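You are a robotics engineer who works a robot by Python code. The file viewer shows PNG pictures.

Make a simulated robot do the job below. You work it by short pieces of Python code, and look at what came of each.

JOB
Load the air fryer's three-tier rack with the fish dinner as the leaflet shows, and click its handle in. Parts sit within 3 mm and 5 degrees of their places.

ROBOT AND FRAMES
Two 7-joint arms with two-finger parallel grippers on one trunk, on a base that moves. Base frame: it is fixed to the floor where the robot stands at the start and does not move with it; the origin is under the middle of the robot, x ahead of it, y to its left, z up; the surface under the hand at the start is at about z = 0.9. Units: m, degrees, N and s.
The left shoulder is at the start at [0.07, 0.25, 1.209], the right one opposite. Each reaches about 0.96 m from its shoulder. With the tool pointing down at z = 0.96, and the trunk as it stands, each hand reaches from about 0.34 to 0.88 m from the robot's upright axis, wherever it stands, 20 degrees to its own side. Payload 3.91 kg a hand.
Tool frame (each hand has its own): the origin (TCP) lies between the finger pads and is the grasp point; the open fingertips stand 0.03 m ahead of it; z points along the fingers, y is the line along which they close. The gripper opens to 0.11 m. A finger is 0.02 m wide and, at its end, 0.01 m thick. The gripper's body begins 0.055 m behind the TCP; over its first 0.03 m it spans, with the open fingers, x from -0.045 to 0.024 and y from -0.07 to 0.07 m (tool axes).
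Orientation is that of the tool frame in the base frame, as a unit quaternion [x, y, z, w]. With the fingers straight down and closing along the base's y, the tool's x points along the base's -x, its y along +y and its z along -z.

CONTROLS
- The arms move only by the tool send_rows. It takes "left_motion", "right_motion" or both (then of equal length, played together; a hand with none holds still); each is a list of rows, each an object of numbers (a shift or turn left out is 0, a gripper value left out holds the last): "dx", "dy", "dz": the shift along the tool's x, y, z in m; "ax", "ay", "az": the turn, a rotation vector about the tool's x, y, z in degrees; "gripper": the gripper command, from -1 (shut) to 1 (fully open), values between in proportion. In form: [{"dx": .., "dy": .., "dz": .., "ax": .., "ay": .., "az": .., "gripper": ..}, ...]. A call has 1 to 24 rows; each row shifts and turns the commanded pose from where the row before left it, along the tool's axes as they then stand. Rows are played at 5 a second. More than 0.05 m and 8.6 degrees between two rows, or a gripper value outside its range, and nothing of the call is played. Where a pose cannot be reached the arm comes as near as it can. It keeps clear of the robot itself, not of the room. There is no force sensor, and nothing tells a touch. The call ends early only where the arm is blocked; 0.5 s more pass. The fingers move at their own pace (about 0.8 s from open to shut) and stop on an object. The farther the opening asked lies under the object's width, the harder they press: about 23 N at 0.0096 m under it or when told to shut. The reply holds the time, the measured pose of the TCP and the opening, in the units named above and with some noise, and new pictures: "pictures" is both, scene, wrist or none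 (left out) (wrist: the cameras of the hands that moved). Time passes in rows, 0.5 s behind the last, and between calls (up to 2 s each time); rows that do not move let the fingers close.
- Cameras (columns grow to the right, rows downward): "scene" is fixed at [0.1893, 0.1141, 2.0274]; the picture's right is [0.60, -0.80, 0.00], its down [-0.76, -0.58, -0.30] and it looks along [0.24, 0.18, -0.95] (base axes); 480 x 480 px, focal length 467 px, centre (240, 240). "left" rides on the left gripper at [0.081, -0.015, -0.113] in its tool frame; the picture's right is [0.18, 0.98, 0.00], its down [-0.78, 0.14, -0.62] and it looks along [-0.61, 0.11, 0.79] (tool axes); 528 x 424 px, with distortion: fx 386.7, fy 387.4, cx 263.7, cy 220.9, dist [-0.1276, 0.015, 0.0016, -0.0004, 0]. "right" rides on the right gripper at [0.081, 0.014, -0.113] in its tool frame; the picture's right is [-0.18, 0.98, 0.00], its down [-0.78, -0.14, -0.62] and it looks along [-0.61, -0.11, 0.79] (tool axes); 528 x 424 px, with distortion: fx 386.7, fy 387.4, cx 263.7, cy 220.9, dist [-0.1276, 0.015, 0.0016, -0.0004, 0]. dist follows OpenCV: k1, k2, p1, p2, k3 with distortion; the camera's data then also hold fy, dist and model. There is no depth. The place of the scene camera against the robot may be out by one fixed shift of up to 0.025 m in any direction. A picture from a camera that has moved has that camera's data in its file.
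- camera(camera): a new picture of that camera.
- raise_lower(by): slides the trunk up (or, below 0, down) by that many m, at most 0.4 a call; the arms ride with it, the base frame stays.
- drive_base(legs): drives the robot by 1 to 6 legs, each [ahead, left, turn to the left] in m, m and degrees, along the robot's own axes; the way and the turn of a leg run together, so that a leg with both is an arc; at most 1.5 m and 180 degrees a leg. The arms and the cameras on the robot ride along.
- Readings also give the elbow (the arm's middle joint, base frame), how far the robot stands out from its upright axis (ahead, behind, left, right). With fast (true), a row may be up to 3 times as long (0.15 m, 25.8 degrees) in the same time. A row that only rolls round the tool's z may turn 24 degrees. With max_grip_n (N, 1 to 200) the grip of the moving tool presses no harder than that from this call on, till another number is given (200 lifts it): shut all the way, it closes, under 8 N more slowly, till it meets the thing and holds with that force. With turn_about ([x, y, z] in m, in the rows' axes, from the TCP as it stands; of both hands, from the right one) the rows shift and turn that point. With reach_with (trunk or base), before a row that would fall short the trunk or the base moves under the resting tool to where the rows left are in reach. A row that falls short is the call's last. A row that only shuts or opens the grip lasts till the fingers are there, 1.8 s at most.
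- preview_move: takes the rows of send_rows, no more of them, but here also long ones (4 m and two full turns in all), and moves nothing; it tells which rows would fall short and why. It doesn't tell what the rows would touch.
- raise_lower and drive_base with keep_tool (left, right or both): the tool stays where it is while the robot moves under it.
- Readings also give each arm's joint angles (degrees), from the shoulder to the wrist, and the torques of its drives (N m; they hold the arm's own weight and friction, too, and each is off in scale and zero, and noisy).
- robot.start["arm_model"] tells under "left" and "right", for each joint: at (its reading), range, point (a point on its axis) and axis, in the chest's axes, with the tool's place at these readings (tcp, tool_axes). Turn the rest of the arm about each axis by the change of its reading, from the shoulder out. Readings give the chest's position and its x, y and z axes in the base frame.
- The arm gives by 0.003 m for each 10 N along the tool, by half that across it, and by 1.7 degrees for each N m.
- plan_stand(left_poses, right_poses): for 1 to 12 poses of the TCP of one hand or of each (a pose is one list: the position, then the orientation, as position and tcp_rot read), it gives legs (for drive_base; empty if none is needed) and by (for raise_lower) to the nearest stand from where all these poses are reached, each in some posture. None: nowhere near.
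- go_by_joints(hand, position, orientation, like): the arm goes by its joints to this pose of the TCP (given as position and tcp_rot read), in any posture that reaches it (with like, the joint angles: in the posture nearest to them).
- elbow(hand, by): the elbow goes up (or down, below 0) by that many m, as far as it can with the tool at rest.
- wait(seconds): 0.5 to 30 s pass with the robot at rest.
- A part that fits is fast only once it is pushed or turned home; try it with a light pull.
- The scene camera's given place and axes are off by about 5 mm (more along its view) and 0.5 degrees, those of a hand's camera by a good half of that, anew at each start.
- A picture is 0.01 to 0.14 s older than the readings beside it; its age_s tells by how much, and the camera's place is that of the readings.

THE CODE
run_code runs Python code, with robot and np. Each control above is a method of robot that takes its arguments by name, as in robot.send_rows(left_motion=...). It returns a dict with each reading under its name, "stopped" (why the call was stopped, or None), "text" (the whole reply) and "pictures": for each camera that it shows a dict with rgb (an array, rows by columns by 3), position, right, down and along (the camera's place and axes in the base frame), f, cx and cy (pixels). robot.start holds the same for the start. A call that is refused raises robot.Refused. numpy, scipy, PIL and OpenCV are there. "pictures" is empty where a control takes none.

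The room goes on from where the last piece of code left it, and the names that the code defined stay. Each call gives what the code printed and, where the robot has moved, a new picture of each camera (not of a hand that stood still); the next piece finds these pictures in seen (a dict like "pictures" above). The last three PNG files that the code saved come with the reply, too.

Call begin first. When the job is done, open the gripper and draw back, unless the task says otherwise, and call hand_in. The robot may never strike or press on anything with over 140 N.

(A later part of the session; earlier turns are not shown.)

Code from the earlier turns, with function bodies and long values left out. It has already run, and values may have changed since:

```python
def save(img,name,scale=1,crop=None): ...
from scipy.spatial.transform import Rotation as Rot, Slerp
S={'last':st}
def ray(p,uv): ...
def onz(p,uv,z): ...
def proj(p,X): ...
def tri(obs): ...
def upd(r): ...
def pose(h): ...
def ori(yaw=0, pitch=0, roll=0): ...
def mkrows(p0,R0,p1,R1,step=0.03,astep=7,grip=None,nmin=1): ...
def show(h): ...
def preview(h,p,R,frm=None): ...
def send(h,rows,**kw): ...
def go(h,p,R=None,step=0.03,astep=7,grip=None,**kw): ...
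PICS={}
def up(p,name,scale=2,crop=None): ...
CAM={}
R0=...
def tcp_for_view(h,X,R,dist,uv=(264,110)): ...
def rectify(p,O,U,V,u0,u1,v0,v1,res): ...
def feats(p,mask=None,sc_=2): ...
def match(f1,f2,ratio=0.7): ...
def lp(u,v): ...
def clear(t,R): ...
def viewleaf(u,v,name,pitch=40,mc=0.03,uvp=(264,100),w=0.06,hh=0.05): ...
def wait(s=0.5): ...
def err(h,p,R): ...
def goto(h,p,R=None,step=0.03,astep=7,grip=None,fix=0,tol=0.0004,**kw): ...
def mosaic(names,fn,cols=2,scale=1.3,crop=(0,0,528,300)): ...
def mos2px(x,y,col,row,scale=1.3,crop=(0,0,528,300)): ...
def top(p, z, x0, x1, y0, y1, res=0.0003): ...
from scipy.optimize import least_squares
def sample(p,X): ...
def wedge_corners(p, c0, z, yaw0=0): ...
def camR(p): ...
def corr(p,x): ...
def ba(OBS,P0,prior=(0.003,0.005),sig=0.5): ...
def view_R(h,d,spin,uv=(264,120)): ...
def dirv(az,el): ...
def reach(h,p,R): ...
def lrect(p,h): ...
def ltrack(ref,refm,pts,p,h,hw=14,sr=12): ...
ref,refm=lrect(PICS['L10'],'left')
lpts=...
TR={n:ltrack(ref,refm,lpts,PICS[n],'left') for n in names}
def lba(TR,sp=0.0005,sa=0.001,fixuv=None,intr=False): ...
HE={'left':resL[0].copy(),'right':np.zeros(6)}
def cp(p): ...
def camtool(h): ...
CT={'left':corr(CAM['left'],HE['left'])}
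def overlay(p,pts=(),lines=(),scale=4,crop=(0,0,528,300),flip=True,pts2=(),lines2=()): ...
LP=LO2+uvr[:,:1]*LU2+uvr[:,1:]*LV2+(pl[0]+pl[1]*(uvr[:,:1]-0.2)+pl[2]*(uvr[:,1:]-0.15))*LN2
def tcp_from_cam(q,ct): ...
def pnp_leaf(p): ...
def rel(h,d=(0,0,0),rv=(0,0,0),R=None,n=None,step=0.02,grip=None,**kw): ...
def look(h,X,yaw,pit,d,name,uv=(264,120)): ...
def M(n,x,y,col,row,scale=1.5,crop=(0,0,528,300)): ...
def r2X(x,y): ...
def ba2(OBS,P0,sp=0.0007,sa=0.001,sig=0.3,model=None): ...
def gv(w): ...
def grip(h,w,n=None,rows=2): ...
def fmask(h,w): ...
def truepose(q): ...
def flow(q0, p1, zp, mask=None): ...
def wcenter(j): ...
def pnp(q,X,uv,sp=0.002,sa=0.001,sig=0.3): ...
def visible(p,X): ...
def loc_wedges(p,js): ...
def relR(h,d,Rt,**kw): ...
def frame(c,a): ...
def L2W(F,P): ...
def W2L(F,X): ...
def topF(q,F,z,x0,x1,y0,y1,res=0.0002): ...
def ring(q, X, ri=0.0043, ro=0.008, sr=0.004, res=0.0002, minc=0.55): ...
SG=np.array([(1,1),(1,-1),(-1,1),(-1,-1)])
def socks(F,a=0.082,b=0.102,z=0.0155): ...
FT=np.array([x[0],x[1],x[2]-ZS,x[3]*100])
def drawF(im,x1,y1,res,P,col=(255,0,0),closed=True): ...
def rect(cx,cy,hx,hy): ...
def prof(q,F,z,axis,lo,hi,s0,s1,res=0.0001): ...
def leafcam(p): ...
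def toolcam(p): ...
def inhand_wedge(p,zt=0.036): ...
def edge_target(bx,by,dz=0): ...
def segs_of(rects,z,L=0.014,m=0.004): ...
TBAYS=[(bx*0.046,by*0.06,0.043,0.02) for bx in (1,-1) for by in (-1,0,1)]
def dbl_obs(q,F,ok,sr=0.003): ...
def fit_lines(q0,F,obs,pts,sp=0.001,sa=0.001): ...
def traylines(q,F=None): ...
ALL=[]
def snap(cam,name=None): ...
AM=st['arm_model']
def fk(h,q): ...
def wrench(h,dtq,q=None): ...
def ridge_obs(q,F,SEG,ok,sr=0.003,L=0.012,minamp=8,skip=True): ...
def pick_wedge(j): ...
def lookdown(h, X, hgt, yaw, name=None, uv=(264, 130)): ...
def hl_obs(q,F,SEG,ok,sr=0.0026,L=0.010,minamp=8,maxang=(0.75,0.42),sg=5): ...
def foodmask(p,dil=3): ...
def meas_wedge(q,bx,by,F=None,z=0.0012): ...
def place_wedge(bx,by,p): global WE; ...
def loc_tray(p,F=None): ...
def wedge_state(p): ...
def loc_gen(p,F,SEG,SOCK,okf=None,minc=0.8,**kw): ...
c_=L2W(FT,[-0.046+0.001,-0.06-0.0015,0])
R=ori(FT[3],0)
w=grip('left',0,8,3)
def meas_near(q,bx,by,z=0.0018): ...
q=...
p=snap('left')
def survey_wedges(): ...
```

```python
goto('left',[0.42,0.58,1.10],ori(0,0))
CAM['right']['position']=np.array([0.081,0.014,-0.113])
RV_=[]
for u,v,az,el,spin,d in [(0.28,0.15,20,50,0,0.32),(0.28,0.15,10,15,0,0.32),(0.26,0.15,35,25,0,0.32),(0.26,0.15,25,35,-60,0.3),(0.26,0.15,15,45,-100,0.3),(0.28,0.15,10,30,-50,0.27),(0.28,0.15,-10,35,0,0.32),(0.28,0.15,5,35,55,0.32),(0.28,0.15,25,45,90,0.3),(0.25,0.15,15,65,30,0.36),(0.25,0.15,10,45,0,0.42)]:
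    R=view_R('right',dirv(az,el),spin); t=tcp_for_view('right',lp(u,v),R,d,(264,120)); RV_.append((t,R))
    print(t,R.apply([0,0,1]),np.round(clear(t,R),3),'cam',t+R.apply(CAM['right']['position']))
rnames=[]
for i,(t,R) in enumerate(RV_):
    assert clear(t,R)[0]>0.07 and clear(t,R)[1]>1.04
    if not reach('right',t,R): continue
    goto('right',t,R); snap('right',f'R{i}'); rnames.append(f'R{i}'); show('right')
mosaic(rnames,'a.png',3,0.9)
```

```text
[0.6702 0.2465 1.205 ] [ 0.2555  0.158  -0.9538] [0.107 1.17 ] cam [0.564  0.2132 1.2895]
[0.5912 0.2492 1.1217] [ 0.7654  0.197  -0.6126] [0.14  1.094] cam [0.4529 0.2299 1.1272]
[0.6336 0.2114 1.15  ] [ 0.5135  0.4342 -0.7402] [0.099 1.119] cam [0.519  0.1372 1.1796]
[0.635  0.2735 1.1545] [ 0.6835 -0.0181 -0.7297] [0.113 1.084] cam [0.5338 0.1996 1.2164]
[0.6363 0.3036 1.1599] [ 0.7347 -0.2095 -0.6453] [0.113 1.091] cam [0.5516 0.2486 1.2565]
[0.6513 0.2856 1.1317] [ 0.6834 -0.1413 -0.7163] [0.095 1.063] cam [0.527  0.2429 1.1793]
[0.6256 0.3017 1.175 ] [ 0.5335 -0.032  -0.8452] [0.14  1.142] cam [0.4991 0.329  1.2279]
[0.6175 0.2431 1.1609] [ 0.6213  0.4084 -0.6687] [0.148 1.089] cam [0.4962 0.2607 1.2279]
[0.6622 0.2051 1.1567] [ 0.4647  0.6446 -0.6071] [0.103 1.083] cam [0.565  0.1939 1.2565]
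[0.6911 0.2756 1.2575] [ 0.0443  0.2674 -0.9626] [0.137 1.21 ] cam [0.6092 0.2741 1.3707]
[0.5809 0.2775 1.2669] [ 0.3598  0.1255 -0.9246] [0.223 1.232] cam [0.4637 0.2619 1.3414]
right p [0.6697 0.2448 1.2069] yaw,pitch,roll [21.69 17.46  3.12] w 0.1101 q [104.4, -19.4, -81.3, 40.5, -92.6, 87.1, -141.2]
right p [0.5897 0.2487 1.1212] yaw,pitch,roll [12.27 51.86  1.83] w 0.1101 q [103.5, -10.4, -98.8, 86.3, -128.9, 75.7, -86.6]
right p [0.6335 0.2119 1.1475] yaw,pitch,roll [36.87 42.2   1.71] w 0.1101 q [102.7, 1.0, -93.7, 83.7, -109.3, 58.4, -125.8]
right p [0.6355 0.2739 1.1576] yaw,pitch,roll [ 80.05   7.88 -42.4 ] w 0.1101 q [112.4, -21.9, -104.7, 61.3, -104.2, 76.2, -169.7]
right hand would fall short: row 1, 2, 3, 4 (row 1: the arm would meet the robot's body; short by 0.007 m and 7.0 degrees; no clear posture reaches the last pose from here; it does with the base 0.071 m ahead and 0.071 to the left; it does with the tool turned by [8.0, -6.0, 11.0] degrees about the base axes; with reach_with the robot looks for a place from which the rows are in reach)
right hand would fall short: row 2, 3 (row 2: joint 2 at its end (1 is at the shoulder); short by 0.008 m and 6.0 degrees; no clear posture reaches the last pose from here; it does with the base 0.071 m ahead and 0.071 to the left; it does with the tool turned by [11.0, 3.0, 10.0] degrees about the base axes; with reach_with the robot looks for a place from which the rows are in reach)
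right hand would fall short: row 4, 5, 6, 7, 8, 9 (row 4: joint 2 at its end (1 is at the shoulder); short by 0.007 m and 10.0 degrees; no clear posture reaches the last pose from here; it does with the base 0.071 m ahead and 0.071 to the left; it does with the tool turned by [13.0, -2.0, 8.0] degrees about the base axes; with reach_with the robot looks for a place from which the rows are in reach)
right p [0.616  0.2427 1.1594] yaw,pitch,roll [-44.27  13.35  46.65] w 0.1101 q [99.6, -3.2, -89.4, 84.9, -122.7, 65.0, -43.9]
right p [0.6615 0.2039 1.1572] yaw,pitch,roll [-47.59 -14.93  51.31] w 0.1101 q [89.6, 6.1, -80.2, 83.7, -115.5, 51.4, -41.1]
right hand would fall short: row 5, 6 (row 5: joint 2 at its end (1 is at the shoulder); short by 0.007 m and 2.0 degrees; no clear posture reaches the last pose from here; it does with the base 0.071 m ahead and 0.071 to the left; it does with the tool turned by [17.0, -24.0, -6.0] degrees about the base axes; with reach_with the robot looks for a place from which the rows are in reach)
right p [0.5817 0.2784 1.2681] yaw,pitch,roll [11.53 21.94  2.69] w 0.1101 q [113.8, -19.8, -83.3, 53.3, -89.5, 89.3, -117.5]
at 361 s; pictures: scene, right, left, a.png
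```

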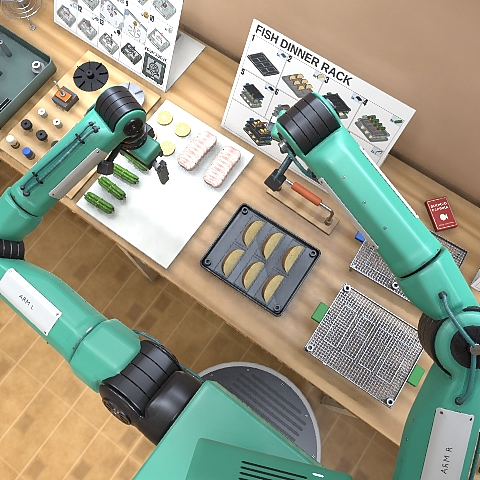

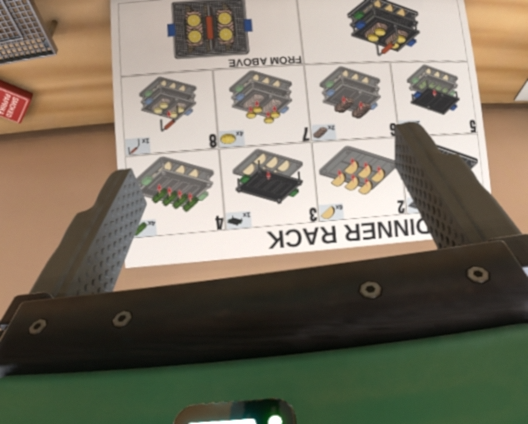

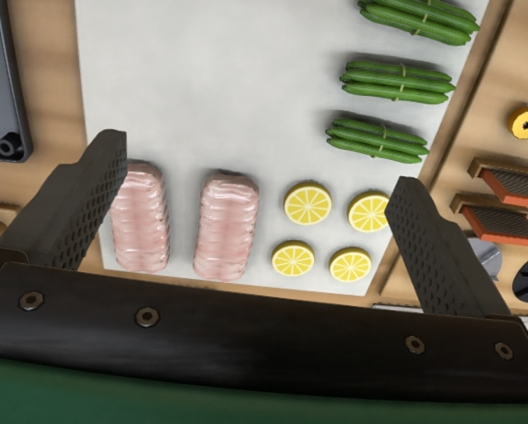

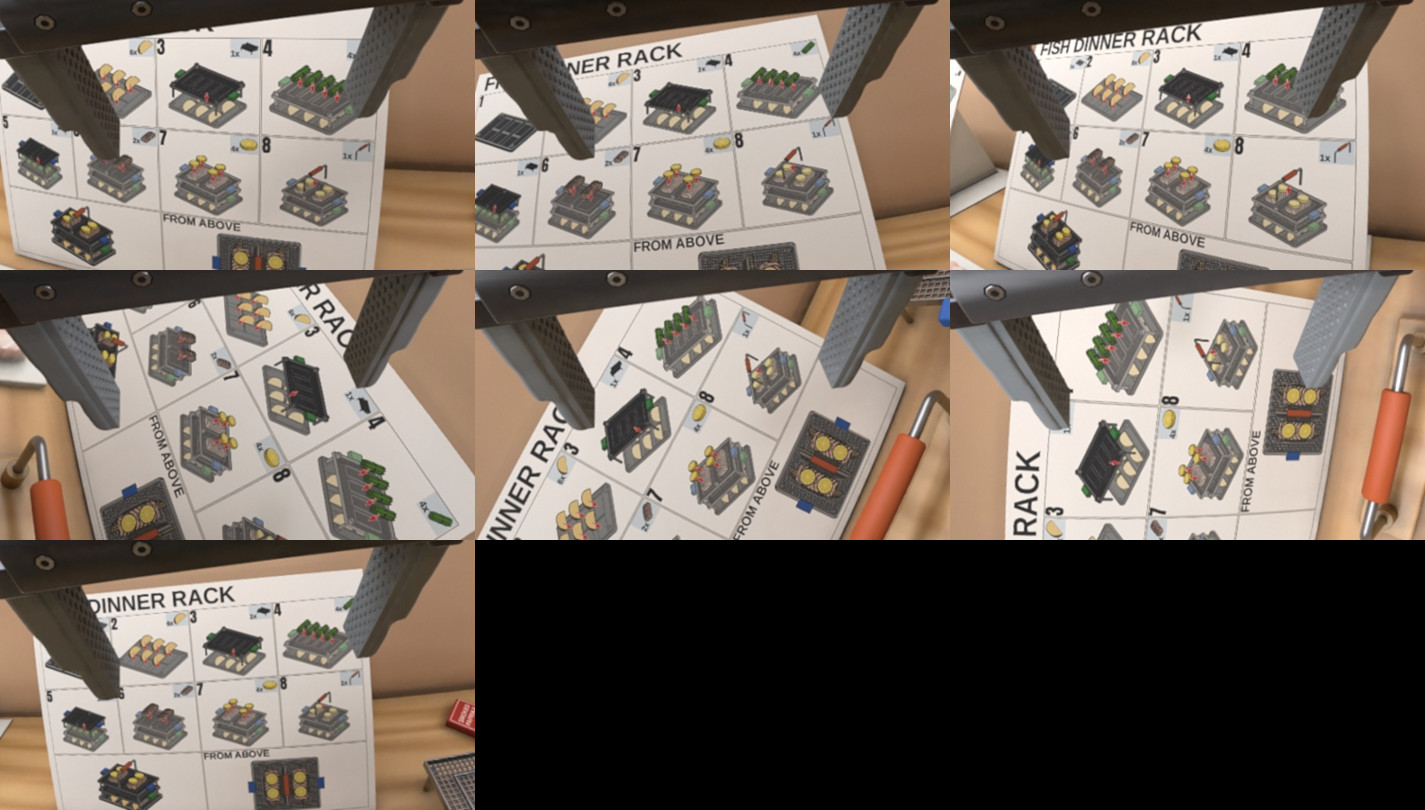

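```python
TRR={n:ltrack(ref,refm,lpts,PICS[n],'right',sr=20) for n in rnames}; print({n:len(t) for n,t in TRR.items()})
def f(x):
    out=[]
    for i,n in enumerate(rnames):
        q=corr(corr(PICS[n],x[:6]),x[6+6*i:12+6*i]); j=np.array(list(TRR[n])); out.append(((proj(q,LP[j])-np.array(list(TRR[n].values())))/0.15).ravel())
    dv=x[6:].reshape(-1,6)
    return np.r_[np.concatenate(out),(dv[:,:3]/0.0007).ravel(),(dv[:,3:]/0.001).ravel()]
s=least_squares(f,np.zeros(6+6*len(rnames)),x_scale=0.001,loss='soft_l1'); sd=np.sqrt(np.diag(np.linalg.inv(s.jac.T@s.jac)))
print(s.x[:3]*1000,np.degrees(s.x[3:6]),sd[:3]*1000,np.std(s.fun[:-42])*0.15); dv=s.x[6:].reshape(-1,6); print(np.c_[dv[:,:3]*1000,np.degrees(dv[:,3:])].round(2))
HE['right']=s.x[:6].copy()
def camtool(h,nominal):
    out=camtool0(h); return out
ps=[p for p in list(PICS.values())+ALL if p.get('hand')=='left' and 'tcp' in p]
pp=np.array([p['tcp'][1].inv().apply(p['position']-p['tcp'][0]) for p in ps]); print('left nominal',len(pp),pp.mean(0),pp.std(0),CAM['left']['position'])
ps=[PICS[n] for n in rnames]
pp=np.array([p['tcp'][1].inv().apply(p['position']-p['tcp'][0]) for p in ps]); print('right nominal',pp.mean(0),pp.std(0))
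for k in ('right','down','along'): CAM['right'][k]=np.mean([p['tcp'][1].inv().apply(p[k]) for p in ps],0)
U,_,Vt=np.linalg.svd(camR(CAM['right'])); CAM['right']['right'],CAM['right']['down'],CAM['right']['along']=(U@Vt).T
CT['right']=corr(CAM['right'],HE['right']); print(CT['right']['position'],CT['left']['position'])
F=np.array([[x,y,0.0275] for y in (-0.055,0.055) for x in (-0.01,0.01)])
p=PICS['R1']
a=overlay(p,proj(CT['right'],F),pts2=proj(CAM['right'],F),scale=7,crop=(70,135,170,255))
b=overlay(p,proj(CT['right'],F),pts2=proj(CAM['right'],F),scale=7,crop=(360,90,460,210))
save(np.hstack([b,a]),'a.png')
```

```text
{'R0': 156, 'R1': 60, 'R2': 96, 'R3': 116, 'R7': 97, 'R8': 101, 'R10': 202}
[1.8537 2.0837 0.1673] [0.0256 0.049  0.0423] [0.4063 0.4148 0.3368] 1.3290615642282375
[[-0.82  0.37 -0.16 -0.04 -0.02  0.01]
 [ 0.68  0.66  0.15  0.12  0.04  0.05]
 [-0.33  0.27  2.17 -0.06 -0.09  0.01]
 [-3.23 -0.36  0.29 -0.03  0.1  -0.03]
 [ 1.59 -1.   -0.44  0.07 -0.   -0.01]
 [ 0.1  -2.16 -0.82  0.02 -0.01  0.02]
 [ 0.32  0.72 -0.02 -0.02 -0.01 -0.07]]
left nominal 119 [ 0.0805 -0.0146 -0.1138] [0.0009 0.0009 0.0009] [ 0.0805 -0.0148 -0.1141]
right nominal [ 0.0809  0.0141 -0.1131] [0.0007 0.0012 0.0009]
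[ 0.079   0.0155 -0.1141] [ 0.0794 -0.0147 -0.1074]
at 361 s; pictures: a.png
```

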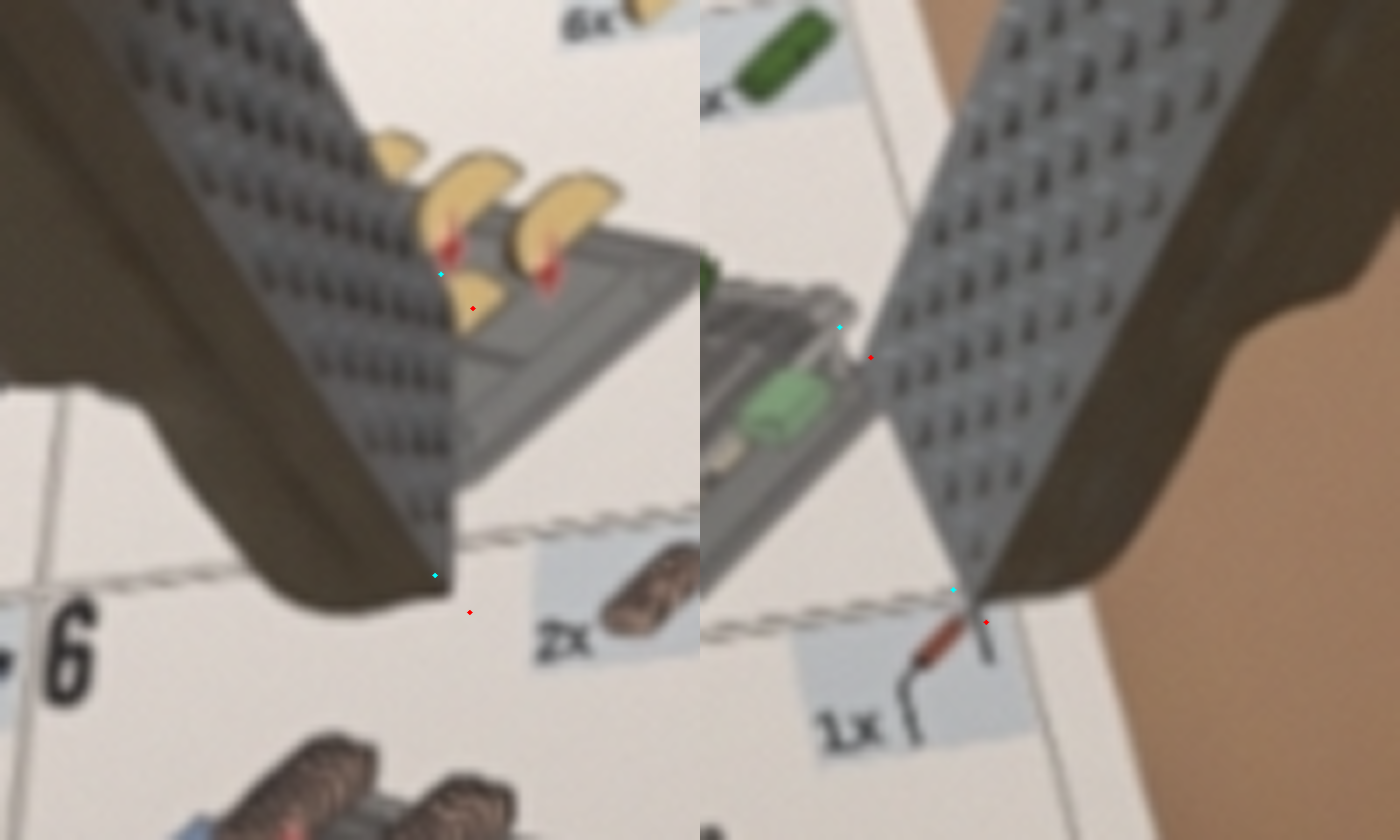

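```python
VP={}
for n,tr in list(TR.items())+list(TRR.items()):
    j=np.array(list(tr)); uv=np.array(list(tr.values())); q=cp(n)
    for it in range(3):
        s=least_squares(lambda x:(proj(corr(q,x),LP[j])-uv).ravel(),np.zeros(6),loss='cauchy',f_scale=0.15,x_scale=0.001)
        k=np.linalg.norm(s.fun.reshape(-1,2),axis=1)<0.5; j=j[k];uv=uv[k]
    VP[n]=(j[::2],uv[::2]); print(n,len(tr),len(j),s.fun.std().round(3),end=' | ')
def c2p(x,y,crop,col): return np.array([crop[2]-1-((x-700*col+.5)/7-.5),crop[3]-1-((y+.5)/7-.5)])
FC={'left':[(c2p(416,590,(360,140,460,260),0),1,1),(c2p(533,345,(360,140,460,260),0),-1,1),(c2p(940,613,(60,100,160,220),1),1,-1),(c2p(925,330,(60,100,160,220),1),-1,-1)],
    'right':[(c2p(452,594,(360,90,460,210),0),1,1),(c2p(454,305,(360,90,460,210),0),-1,1),(c2p(975,602,(70,135,170,255),1),1,-1),(c2p(868,368,(70,135,170,255),1),-1,-1)]}
CAM['left']['position']=np.array([0.0805,-0.0147,-0.1138])
vn=list(VP); LC=LP.mean(0)
def f(x):
    he={'left':x[:6],'right':x[6:12]}; P=Rot.from_rotvec(x[15:18]).apply(LP-LC)*(1+x[21])+LC+x[12:15]; fx,fy,fz=x[18:21]
    dv=x[22:].reshape(-1,6); out=[]
    for i,n in enumerate(vn):
        q=corr(corr(PICS[n],he[PICS[n]['hand']]),dv[i]); out.append(((proj(q,P[VP[n][0]])-VP[n][1])/0.2).ravel())
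    for h in FC:
        q=corr(CAM[h],he[h])
        for uv,sx,sy in FC[h]: out.append((proj(q,[sx*(0.01+fx),sy*(0.055+fy),0.028+fz])[0]-uv)/0.6)
    return np.r_[np.concatenate(out),(dv[:,:3]/0.0007).ravel(),(dv[:,3:]/0.001).ravel(),fx/0.001,fy/0.0007,fz/0.002]
s=least_squares(f,np.zeros(22+6*len(vn)),x_scale=0.001); sd=np.sqrt(np.diag(np.linalg.inv(s.jac.T@s.jac)))
print(); print('L',s.x[:3]*1000,np.degrees(s.x[3:6]),'R',s.x[6:9]*1000,np.degrees(s.x[9:12]),'leaf',s.x[12:15]*1000,np.degrees(s.x[15:18]),s.x[21],'finger',s.x[18:21]*1000); print((sd[:22]*1000).round(2))
dv=s.x[22:].reshape(-1,6); print(np.c_[dv[:,:3]*1000,np.degrees(dv[:,3:])].round(2)); k=len(s.fun)-3-6*len(vn); print((s.fun[k-16:k]*0.6).round(1))
JX=s.x.copy()
print(corr(CAM['left'],JX[:6])['position'],corr(CAM['right'],JX[6:12])['position'],CT['left']['position'])
```

```text
L0 162 162 0.057 | L1 128 128 0.062 | L2 181 181 0.057 | L3 138 138 0.07 | L4 143 143 0.064 | L5 84 84 0.06 | L6 150 150 0.057 | L7 130 130 0.081 | L8 100 100 0.061 | L9 178 178 0.066 | L10 242 242 0.039 | R0 156 153 0.103 | R1 60 55 0.092 | R2 96 92 0.103 | R3 116 114 0.106 | R7 97 96 0.1 | R8 101 100 0.107 | R10 202 201 0.096 | 
L [ 0.0927 -3.5354  5.8225] [0.1539 0.0262 0.1083] R [ 1.1133  0.8221 -0.0967] [-0.042   0.0411  0.0945] leaf [ 0.2418 -0.2368 -0.9675] [ 0.0499 -0.0233 -0.0574] 0.0025835420674334844 finger [-0.7178  0.7148  0.9749]
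[0.15 0.42 1.11 0.51 0.54 0.8  0.17 0.45 1.16 0.7  0.66 0.84 0.45 0.2  0.43 0.65 0.45 0.66 0.11 0.33 0.61 2.7 ]
[[-0.28 -1.3   0.26  0.02  0.02 -0.04]
 [-0.4  -0.53 -0.23 -0.03 -0.    0.02]
 [ 0.12 -0.04 -0.22 -0.01  0.03 -0.06]
 [ 0.    0.44  0.2  -0.01 -0.01  0.02]
 [-1.34  0.46  0.28 -0.01 -0.04  0.01]
 [-0.43 -0.34  0.3   0.01 -0.05  0.01]
 [-0.46 -0.22  0.68 -0.04 -0.01 -0.05]
 [ 1.39 -0.33 -0.37  0.02 -0.02  0.  ]
 [-0.17  0.5   0.01  0.02 -0.02 -0.02]
 [-0.45 -0.15 -0.34  0.05  0.08  0.09]
 [ 0.48 -0.55 -0.32  0.01 -0.01 -0.02]
 [-0.72  0.81 -0.15 -0.01 -0.02  0.03]
 [ 0.91  0.21 -0.73 -0.    0.02  0.04]
 [-0.46  0.41  1.68 -0.05 -0.05  0.03]
 [-1.63 -0.19  0.07 -0.01  0.01 -0.05]
 [ 1.23 -0.19 -0.44  0.04  0.01  0.02]
 [-0.03 -0.52 -0.58  0.04  0.02  0.04]
 [ 0.42  1.02 -0.33 -0.02 -0.01 -0.05]]
[-0.3  0.2  0.7  0.7  0.5 -0.3 -0.4  0.2 -0.1  0.  -0.3 -1.4  0.3 -0.2  0.2  1.1]
[ 0.0797 -0.0145 -0.107 ] [ 0.0802  0.015  -0.1136] [ 0.0794 -0.0147 -0.1074]
at 361 s; pictures: none, as the robot has not moved
```

```python
HE['right']=JX[6:12].copy(); CT['right']=corr(CAM['right'],HE['right'])
def look(h,X,yaw,pit,d,name,uv=(264,120),zmin=1.0):
    R=ori(yaw,pit); t=tcp_for_view(h,X,R,d,uv)
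    assert t[2]>zmin and (clear(t,R)[0]>0.04 or t[1]<0.03),(t,clear(t,R))
    if not reach(h,t,R): return None
    goto(h,t,R); show(h); return snap(h,name)
goto('right',[0.5,0.0,1.2],ori(0,0))
G0=(0.42,-0.065,0.94)
look('right',G0,0,-18,0.36,'gr0'); look('right',G0,45,-5,0.36,'gr1'); look('right',G0,90,0,0.38,'gr2');  look('right',(0.42,0.03,0.93),-45,10,0.3,'gr3')
mosaic([n for n in ['gr0','gr1','gr2','gr3'] if n in PICS],'a.png',2,1.5)
```

```text
right p [ 0.4337 -0.053   1.1676] yaw,pitch,roll [  0.04 -18.3    0.24] w 0.1101 q [102.4, 27.4, -83.0, 108.6, -57.1, 99.8, -94.3]
right p [ 0.3843 -0.0842  1.1629] yaw,pitch,roll [45.23 -4.94  0.07] w 0.1101 q [103.9, 31.3, -79.7, 124.8, -66.4, 100.3, -128.8]
right hand would fall short: row 5 (row 5: joint 6, 7 at its end (1 is at the shoulder); short by 0.005 m and 3.0 degrees; another posture of the arm reaches the last pose; with reach_with the robot looks for a place from which the rows are in reach)
right p [0.3786 0.0773 1.0841] yaw,pitch,roll [-44.56  10.16  -0.3 ] w 0.1101 q [110.1, 3.2, -96.3, 114.2, -78.1, 86.6, -26.6]
at 373 s; pictures: scene, right, a.png
```

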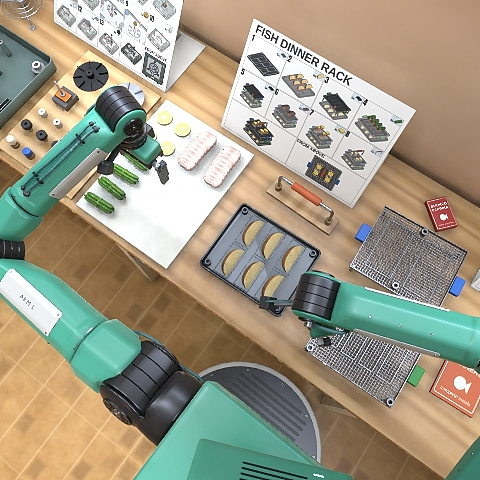

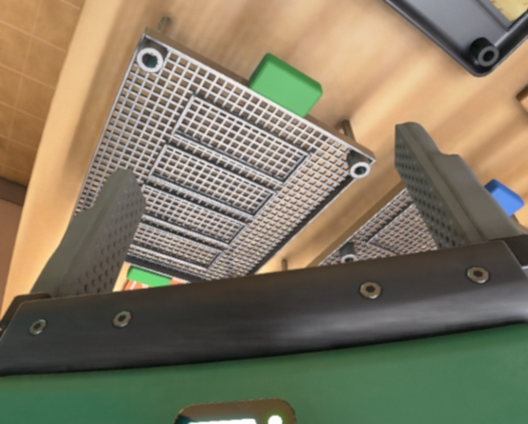

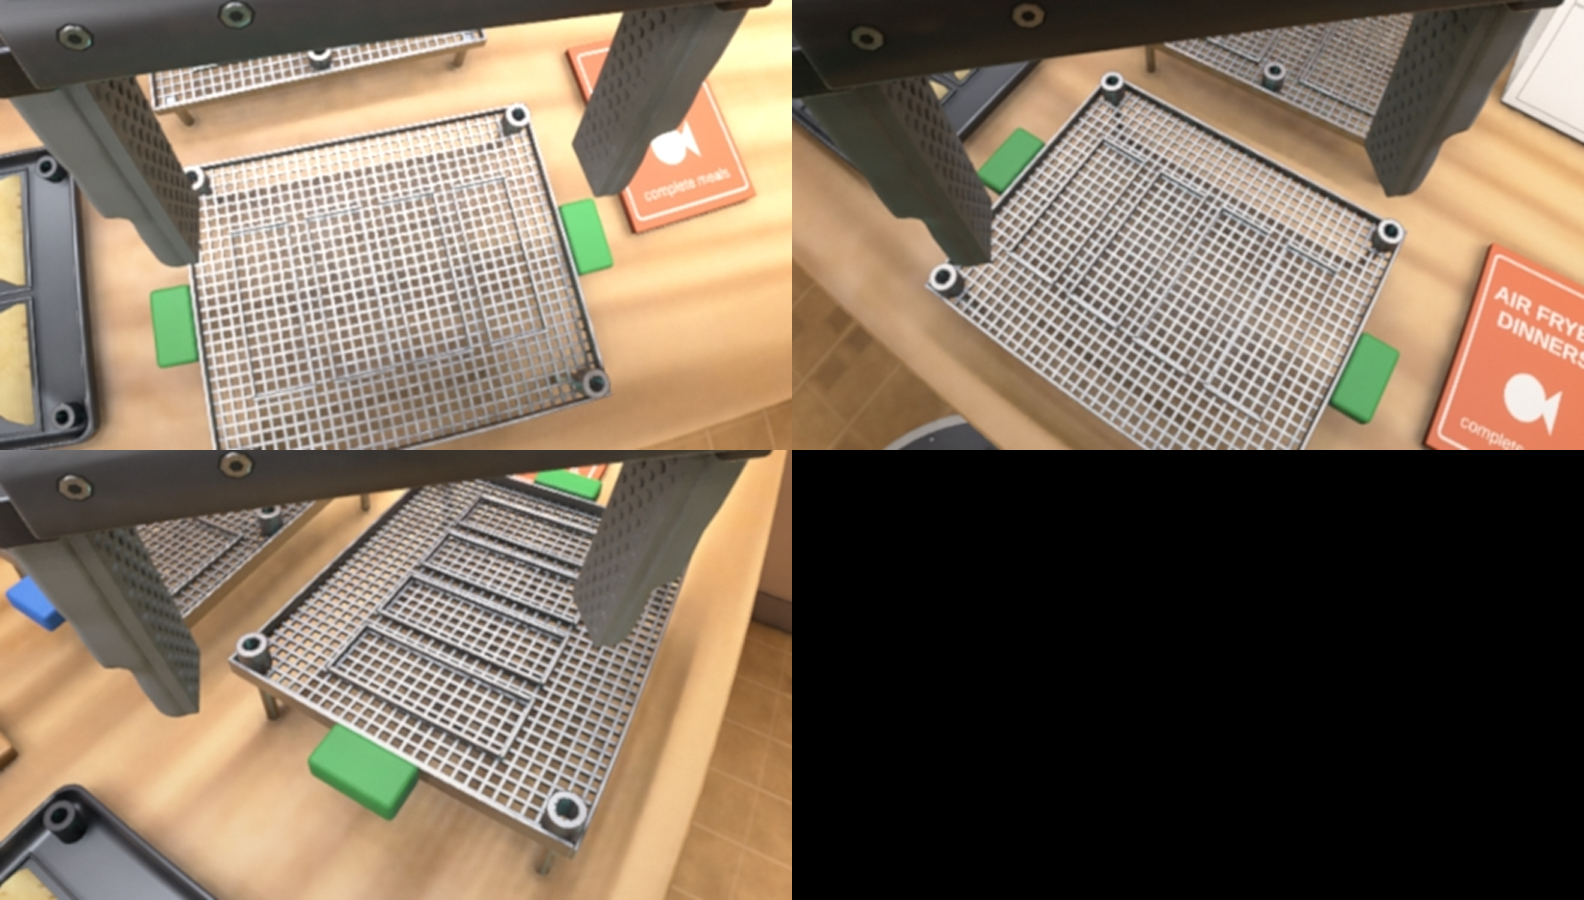

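```python
for nm,o in dict(sFL=[M('gr0',194,180,0,0),M('gr1',1111,81,1,0),M('gr3',251,645,0,1)],sFR=[M('gr0',518,114,0,0),M('gr1',1391,231,1,0)],sNL=[M('gr1',942,277,1,0),M('gr3',566,808,0,1)],
   tabLfar=[M('gr0',150,292,0,0),M('gr1',1020,128,1,0),M('gr3',310,760,0,1)],tabLnear=[M('gr0',157,367,0,0),M('gr1',977,178,1,0),M('gr3',390,806,0,1)],
   tabRfar=[M('gr0',594,198,0,0),M('gr1',1397,348,1,0)],rimFL=[M('gr1',1111,78,1,0),M('gr3',230,659,0,1)],rimNL=[M('gr1',926,286,1,0),M('gr3',574,845,0,1)],
   bayFL=[M('gr0',232,233,0,0),M('gr1',1106,139,1,0),M('gr3',330,670,0,1)],bayNL=[M('gr0',254,399,0,0),M('gr1',1014,254,1,0),M('gr3',505,758,0,1)]).items():
    print(nm,*tri(o))
print(onz(*M('gr3',272,714,0,1),0.9),onz(*M('gr3',543,870,0,1),0.9))
```

```text
sFL [0.4904 0.0495 0.9632] [array([2.2, 0.7]), array([-0.5, -1.6]), array([-0.5,  0.9])]
sFR [ 0.5009 -0.1535  0.9646] [array([-0.3,  0.4]), array([ 0.4, -0.2])]
sNL [0.3275 0.0425 0.9644] [array([-0.2,  0.2]), array([-0.4, -0.2])]
tabLfar [0.4285 0.0792 0.957 ] [array([-0.1, -0.4]), array([ 0.2, -0.8]), array([1.6, 0.9])]
tabLnear [0.3867 0.077  0.9572] [array([-1.4, -0.5]), array([0. , 1.2]), array([-0.1, -0.9])]
tabRfar [ 0.4401 -0.1856  0.9675] [array([ 0.1, -0.2]), array([-0.4,  0.1])]
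rimFL [0.4993 0.0584 0.9536] [array([-0.2,  0.4]), array([-0.5, -0.3])]
rimNL [0.3184 0.0505 0.9562] [array([-0.5,  0.6]), array([-1.1, -0.5])]
bayFL [0.4583 0.0312 0.9476] [array([0.3, 0.5]), array([ 0.7, -1.6]), array([1.2, 1.2])]
bayNL [0.3625 0.0269 0.9477] [array([-1.4,  0.5]), array([ 2.1, -1.1]), array([2.5, 1. ])]
[[0.4922 0.0493 0.9   ]] [[0.3262 0.0425 0.9   ]]
at 373 s; pictures: none, as the robot has not moved
```

```python
goto('right',[0.45,-0.12,1.2],ori(0,0)); goto('right',[0.45,-0.2,1.22],ori(20,0)); show('right')
qq=np.array(S['last']['right_joint angles']); like=qq.copy(); like[4]+=180; like[5]*=-1; like[6]+=180-70; print(like)
try:
    r=upd(robot.go_by_joints(hand='right',position=[0.45,-0.2,1.2],orientation=[float(v) for v in ori(90,0).as_quat()],like=[float(v) for v in like])); print(r['text'])
except robot.Refused as e: print('refused',e)
wait(); show('right')
```

```text
right p [ 0.4492 -0.1994  1.2194] yaw,pitch,roll [20.04 -0.23  0.04] w 0.1101 q [108.9, 48.4, -79.0, 118.2, -66.1, 105.6, -125.7]
[ 108.9   48.4  -79.   118.2  113.9 -105.6  -15.7]
time_s: 382.2
left_position: [0.4175, 0.5782, 1.1032]
left_tcp_rot: [-0.001, 1.0, 0.001, -0.004]
left_gripper_width: 0.1101
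left_joint angles: [-21.6, 83.7, 39.7, 108.4, 89.9, -109.2, 15.3]
left_joint torques: [7.96, 13.46, 9.26, 0.39, -0.08, -0.16, 0.03]
left_elbow: [0.0724, 0.6477, 1.1737]
right_position: [0.4496, -0.2, 1.2001]
right_tcp_rot: [-0.707, 0.708, 0.0, -0.001]
right_gripper_width: 0.1101
right_joint angles: [106.1, 49.2, -78.5, 120.1, 111.5, -104.6, -15.3]
right_joint torques: [22.98, -1.77, 7.86, -1.61, -0.51, -0.12, 0.15]
right_elbow: [0.3319, -0.539, 1.2906]
trunk travel left (down, up): [-0.646, 0.294]
robot x, y, heading: [-0.0024, -0.0016, 0.1]
stands out: [0.519, 0.29, 0.717, 0.613]
chest position: [0.0045, 0.0013, 1.211]
chest axes: [[1.0, 0.0, -0.0027], [0.0, 1.0, -0.001], [0.0027, 0.001, 1.0]]
right p [ 0.4499 -0.1999  1.2   ] yaw,pitch,roll [89.92 -0.    0.  ] w 0.1101 q [106.1, 49.2, -78.5, 120.1, 111.5, -104.6, -15.3]
at 383 s; pictures: scene, right
```

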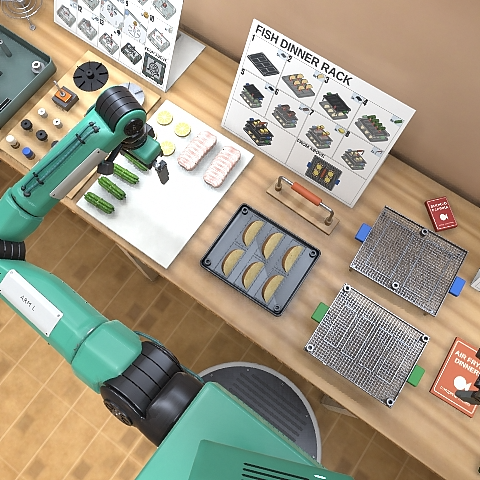

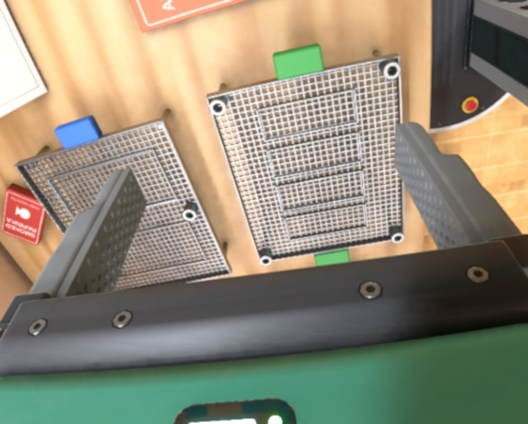

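```python
FG=np.array([0.4143,-0.0556,0.9465,2.7])   # z: rack floor (rough)
TABY=0.1235
def tabpose(F,h,dz):
    s_=1 if h=='left' else -1
    return L2W(F,[0,s_*TABY,dz]),ori(F[3]-90*s_,0)
def rows2(d,R0,R1=None,step=0.02,astep=5,grip=None,n=None):
    R1=R1 or R0
    N=n or max(len(mkrows(np.zeros(3),R0[h],np.array(d[h],float),R1[h],step,astep)) for h in d)
    return {h+'_motion':mkrows(np.zeros(3),R0[h],np.array(d[h],float),R1[h],10,1000,grip,N) for h in d}
t,R=tabpose(FG,'right',0.085); print(reach('right',t,R)); goto('right',t,R,grip=gv(0.075)); show('right')
t,R=tabpose(FG,'left',0.085); goto('left',[0.42,0.3,1.1],ori(-45,0)); print(reach('left',t,R)); goto('left',t,R,grip=gv(0.075)); show('left')
HS=('left','right')
R0={h:pose(h)[1] for h in HS}
segs=[(0,0,-0.06),(0,0,0.05),(0.027,0.317,0),(0,0,-0.05)]
mv={h+'_motion':[] for h in HS}
for d in segs:
    m=rows2({h:d for h in HS},R0,step=0.05)
    for k in m: mv[k]+=m[k]
print(robot.preview_move(**mv)['text'])
snap('left','gl0'); snap('right','gr4'); mosaic(['gl0','gr4'],'a.png',2,1.5)
```

```text
True
right p [ 0.4201 -0.181   1.0321] yaw,pitch,roll [92.92 -0.32  0.01] w 0.0749 q [91.1, 50.1, -88.1, 131.6, 92.2, -91.8, -11.3]
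left hand would fall short: row 5 (row 5: joint 1, 2 at its end (1 is at the shoulder); short by 0.036 m and 6.0 degrees; another posture of the arm reaches the last pose; with reach_with the robot looks for a place from which the rows are in reach)
False
Traceback (most recent call last):
  File "code67", line 12, in <module>
    t,R=tabpose(FG,'left',0.085); goto('left',[0.42,0.3,1.1],ori(-45,0)); print(reach('left',t,R)); goto('left',t,R,grip=gv(0.075)); show('left')
                                                                                                    ~~~~^^^^^^^^^^^^^^^^^^^^^^^^^^^
  File "code13", line 11, in goto
    if np.linalg.norm(e)>0.006 or np.linalg.norm(a)>2: raise RuntimeError(f'off {e} {a}\n'+r['text'])
                                                       ^^^^^^^^^^^^^^^^^^^^^^^^^^^^^^^^^^^^^^^^^^^^^^
RuntimeError: off [ 0.0002 -0.0309 -0.0112] [ 0.324   0.0076 -5.6501]
time_s: 390.9
left_position: [0.4082, 0.0988, 1.0425]
left_tcp_rot: [0.654, 0.757, -0.001, 0.001]
left_gripper_width: 0.0799
left_joint angles: [-65.8, 146.8, 68.7, 129.4, 101.1, -71.5, 9.0]
left_joint torques: [17.45, -0.27, 7.62, -0.94, -0.16, -0.14, 0.05]
left_elbow: [0.3888, 0.4497, 1.3429]
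left hand out of reach, approached as far as the arm can: row 8 (row 8: joint 1, 2 at its end (1 is at the shoulder); short by 0.008 m and 1.0 degrees)
right_position: [0.4202, -0.1822, 1.0339]
right_tcp_rot: [0.725, -0.689, 0.002, 0.001]
right_gripper_width: 0.0749
right_joint angles: [90.8, 50.1, -88.4, 131.7, 91.7, -91.6, -11.2]
right_joint torques: [22.59, 1.13, 7.77, 0.92, -0.38, -0.1, 0.17]
right_elbow: [0.3423, -0.5447, 1.2137]
left joints allow a turn about the tool's z of: [180.0, -160.0]
trunk travel left (down, up): [-0.646, 0.294]
robot x, y, heading: [-0.0023, -0.0016, 0.1]
stands out: [0.477, 0.29, 0.531, 0.614]
chest position: [0.0046, 0.0002, 1.2104]
chest axes: [[1.0, 0.0002, -0.0035], [-0.0002, 1.0, 0.0002], [0.0035, -0.0002, 1.0]]
at 391 s; pictures: scene, right, left
```

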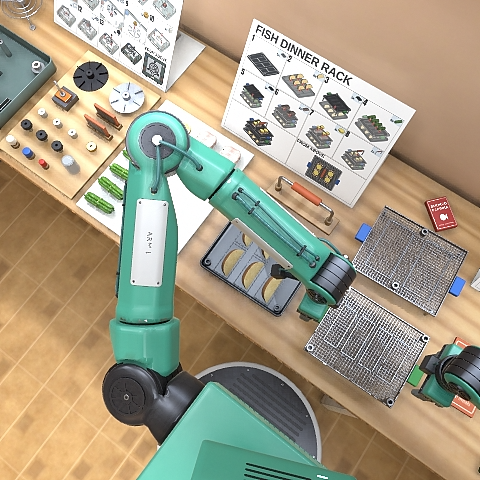

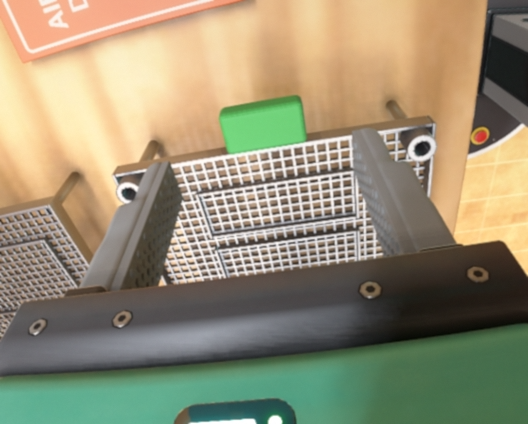

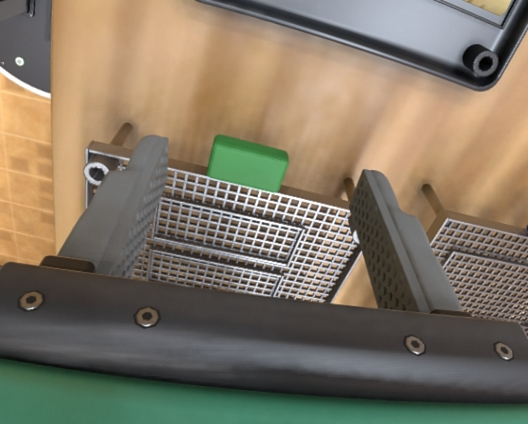

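```python
def fkw(h,q,elb=False):
    m=AM[h]; R=Rot.identity(); t=np.zeros(3); pts=[]
    for i in range(7):
        aw=R.apply(m['axis'][i]);pw=R.apply(m['point'][i])+t; pts.append(pw)
        Ri=Rot.from_rotvec(aw/np.linalg.norm(aw)*np.radians(q[i]-m['at'][i])); R=Ri*R; t=Ri.apply(t-pw)+pw
    C=Rot.from_matrix(np.array(S['last']['chest axes']).T); c=np.array(S['last']['chest position'])
    out=(C.apply(R.apply(m['tcp'])+t)+c, C*R*Rot.from_matrix(np.array(m['tool_axes']).T))
    return out+(C.apply(np.array(pts))+c,) if elb else out
def ik(h,p,R,q0,w=0.0003):
    rg=np.array(AM[h]['range'])
    def f(q):
        a,b=fkw(h,q); return np.r_[(a-p)*10,(b*R.inv()).as_rotvec()*3,(q-q0)*w*0.1]
    s=least_squares(f,np.clip(q0,rg[:,0]+1,rg[:,1]-1),bounds=(rg[:,0],rg[:,1]))
    return s.x.round(1),np.linalg.norm(s.fun[:6]).round(4),fkw(h,s.x,True)[2][3].round(3)
print(fkw('left',S['last']['left_joint angles'])[0])
goto('left',[0.42,0.2,1.12],ori(-70,0)); goto('left',[0.45,0.52,1.18],ori(-45,0)); show('left')
qq=np.array(S['last']['left_joint angles'])
alt=qq.copy(); alt[0]+=180; alt[1]=180-alt[1]; alt[2]-=180
print(alt,fkw('left',alt)[0])
q0=np.array([100,60,-85,110,90,-95,-20.])
for p_,R_ in [(np.array([0.45,0.52,1.18]),ori(-45,0)),tabpose(FG,'left',0.03),tabpose(FT,'left',0.05),(np.array([0.625,0.09,0.97]),ori(-85,0)),(np.array([0.31,0.68,0.945]),ori(-90,0)),(np.array([0.6,0.70,0.945]),ori(0,0))]:
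    print(p_,ik('left',p_,R_,q0))
```

```text
[0.4052 0.0978 1.0438]
left p [0.45   0.5239 1.1796] yaw,pitch,roll [-44.92  -0.11  -0.04] w 0.075 q [-33.1, 97.2, 53.1, 106.8, 101.9, -107.0, -21.4]
[ 146.9   82.8 -126.9  106.8  101.9 -107.   -21.4] [0.4464 0.5201 1.1823]
[0.45 0.52 1.18] (array([ 104.7,   83.7,  -81.5,  106.4,   98.6, -111.7,  -20.6]), np.float64(0.0), array([0.13 , 0.644, 1.231]))
[0.4085 0.0678 0.9765] (array([ 84.9,  31.1, -92.4, 125.9,  83.5, -88.4,   7.7]), np.float64(0.0), array([0.421, 0.438, 1.179]))
[0.435  0.3847 0.9539] (array([ 85.7,  78.4, -96.8, 124.3,  83.1, -81.4, -40.5]), np.float64(0.0), array([0.169, 0.636, 1.202]))
[0.625 0.09  0.97 ] (array([ 85.7,  26.3, -91.3,  88.5,  86.3, -86.6, -22.7]), np.float64(0.0), array([0.436, 0.408, 1.183]))
[0.31  0.68  0.945] (array([  89.8,  110.1, -101.4,  105.2,   87. ,  -78.8,  -94.7]), np.float64(0.0), array([-0.05 ,  0.631,  1.208]))
[0.6   0.7   0.945] (array([ 82.4,  66.6, -91. ,  55.2,  92.2, -81.7, -11.5]), np.float64(0.0), array([0.245, 0.607, 1.188]))
at 397 s; pictures: scene, left
```

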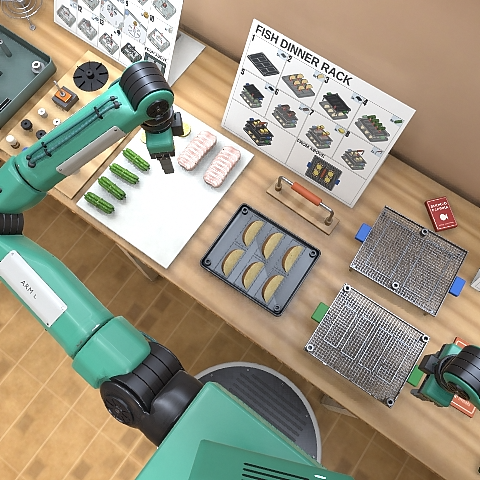

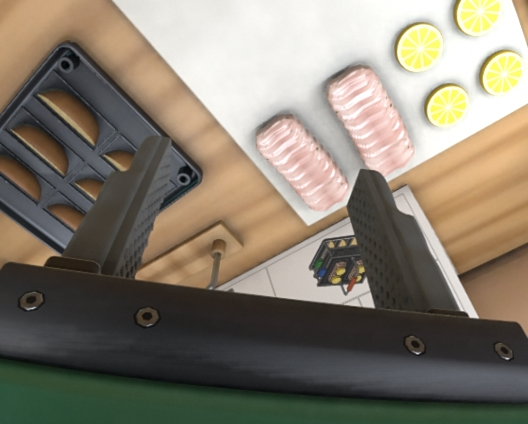

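```python
q1=ik('left',np.array([0.45,0.52,1.18]),ori(-45,0),np.array([110,80,-88,107,100,-107,-21.]))[0]
for a in np.linspace(0,1,7):
    o=fkw('left',qq*(1-a)+q1*a,True); print(o[0].round(3),o[2][3].round(3))
r=upd(robot.go_by_joints(hand='left',position=[0.45,0.52,1.18],orientation=[float(v) for v in ori(-45,0).as_quat()],like=[float(v) for v in q1])); wait(); show('left')
goto('left',[0.43,0.3,1.12],ori(-70,0))
t,R=tabpose(FG,'left',0.085); assert reach('left',t,R); goto('left',t,R,grip=gv(0.075)); show('left'); print(S['last']['left_elbow'])
HS=('left','right')
R0={h:pose(h)[1] for h in HS}
segs=[(0,0,-0.06),(0,0,0.05),(0.027,0.317,0),(0,0,-0.05)]
mv={h+'_motion':[] for h in HS}
for d in segs:
    m=rows2({h:d for h in HS},R0,step=0.05)
    for k in m: mv[k]+=m[k]
print(robot.preview_move(**mv)['text'])
snap('left','gl0'); snap('right','gr4'); mosaic(['gl0','gr4'],'a.png',2,1.5)
```

```text
[0.446 0.52  1.182] [0.115 0.643 1.26 ]
[0.43  0.542 1.18 ] [0.094 0.646 1.253]
[0.421 0.552 1.172] [0.083 0.648 1.237]
[0.422 0.55  1.163] [0.086 0.648 1.222]
[0.431 0.54  1.159] [0.099 0.648 1.213]
[0.442 0.528 1.165] [0.115 0.646 1.218]
[0.45 0.52 1.18] [0.128 0.644 1.235]
left p [0.4496 0.5203 1.1793] yaw,pitch,roll [-44.67  -0.21  -0.09] w 0.075 q [59.2, 81.6, -33.4, 108.3, 94.2, -116.1, -19.3]
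left p [0.4077 0.0653 1.0333] yaw,pitch,roll [-87.    -0.24   0.09] w 0.075 q [80.8, 29.7, -80.7, 126.8, 86.2, -98.8, 9.2]
[0.4251, 0.4307, 1.1708]
every row is in reach
at 411 s; pictures: scene, left, a.png
```

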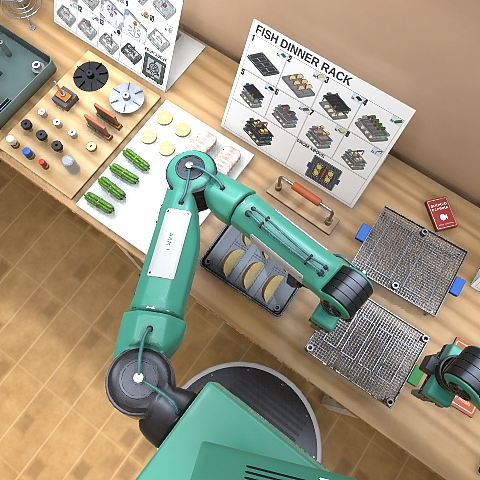

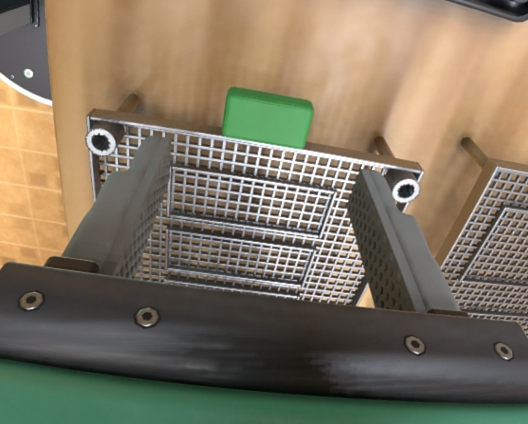

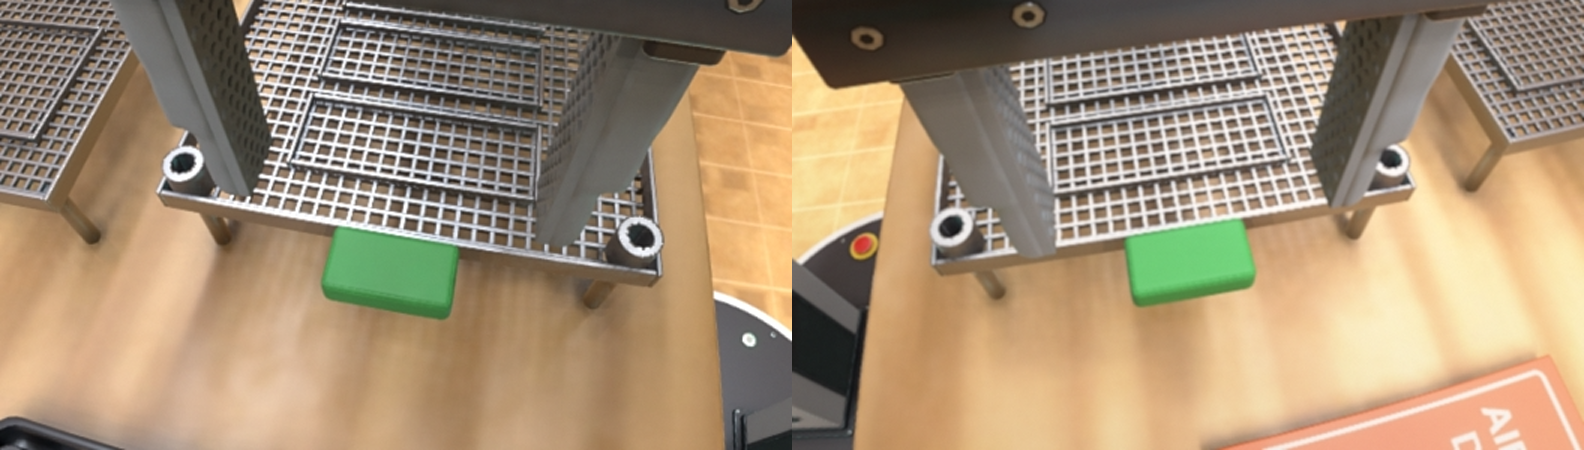

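```python
ZSG=0.017
def fit_rack(F,names,Lpts,minc=0.75,ri=0.0043,ro=0.008):
    O=[]
    for n in names:
        for j,X in enumerate(L2W(F,Lpts)):
            u=proj(cp(n),X)[0]
            if not(0<u[0]<528 and 0<u[1]<300): continue
            r=ring(cp(n),X,minc=minc,ri=ri,ro=ro)
            if r is not None: O.append((n,j,proj(cp(n),r[0])[0])); print(n,j,((r[0]-X)*1000).round(1),round(r[1],2))
    x,sd,Q=ba2(O,[F[0],F[1],F[2],F[3]/100],model=lambda x:L2W([x[0],x[1],x[2],x[3]*100],Lpts))
    F=np.array([x[0],x[1],x[2],x[3]*100]); print(F,sd); return F,Q
SL=np.c_[SG*[0.082,0.102],np.full(4,ZSG)]
FG,QG=fit_rack(FG,['gr0','gr1','gr3','gl0','gr4'],SL)
def box(x0,x1,y0,y1,z0,z1):
    r=np.array([(x0,y0),(x0,y1),(x1,y1),(x1,y0),(x0,y0)])
    return [np.c_[r,np.full(5,z)] for z in (z0,z1)]+[np.array([[*c,z0],[*c,z1]]) for c in r[:4]]
def circ(c,r,n=24):
    a=np.linspace(0,2*np.pi,n+1); return np.array(c)+np.c_[r*np.cos(a),r*np.sin(a),0*a]
def dens(P,n=6): return np.vstack([np.linspace(P[i],P[i+1],n) for i in range(len(P)-1)])
def racklines(q,F):
    L=[]
    for s_ in (-1,1): L+=box(-0.022,0.022,s_*0.111,s_*0.136,-0.003,0.011)
    L+=box(-0.091,0.091,-0.111,0.111,-0.003,0.008)[:2]
    for c in SL: L+=[circ(c,0.008),circ([c[0],c[1],0.9-F[2]],0.0033)]
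    return [proj(q,L2W(F,dens(l))) for l in L]
a=overlay(PICS['gl0'],lines=racklines(QG['gl0'],FG),scale=3.6,crop=(60,60,450,220))
b=overlay(PICS['gr4'],lines=racklines(QG['gr4'],FG),scale=3.6,crop=(80,60,470,220))
save(np.vstack([a,b]),'a.png')
im=topF(QG['gr0'],FG,0.001,-0.1,0.1,-0.14,0.14,0.0002).copy()
for by in (-1.5,-0.5,0.5,1.5): drawF(im,0.1,0.14,0.0002,rect(0,by*0.044,0.049,0.018))
save(im,'b.png')
```

```text
gr0 1 [-0.1  0.1  0. ] 0.87
gr0 3 [0.6 0.2 0. ] 0.87
gr1 0 [0.7 0.8 0. ] 0.88
gr1 1 [0.9 0.1 0. ] 0.88
gr1 2 [0.2 0.8 0. ] 0.9
gr3 0 [-1.  -0.2  0. ] 0.91
gr3 2 [-0.1 -0.2  0. ] 0.87
gl0 0 [ 1.4 -1.3  0. ] 0.91
gl0 2 [ 0.3 -1.7  0. ] 0.88
gr4 3 [-0.7  0.8  0. ] 0.9
rms px 0.11 dv {'gl0': [-0.5, -1.1, 0.1], 'gr0': [-0.1, 0.2, -1.0], 'gr1': [-0.1, -0.5, 0.4], 'gr3': [0.4, 0.6, -0.9], 'gr4': [-0.5, -0.6, 0.1]}
[ 0.4144 -0.0557  0.9468  2.725 ] [0.0004 0.0005 0.0005 0.0006]
at 411 s; pictures: a.png, b.png
```

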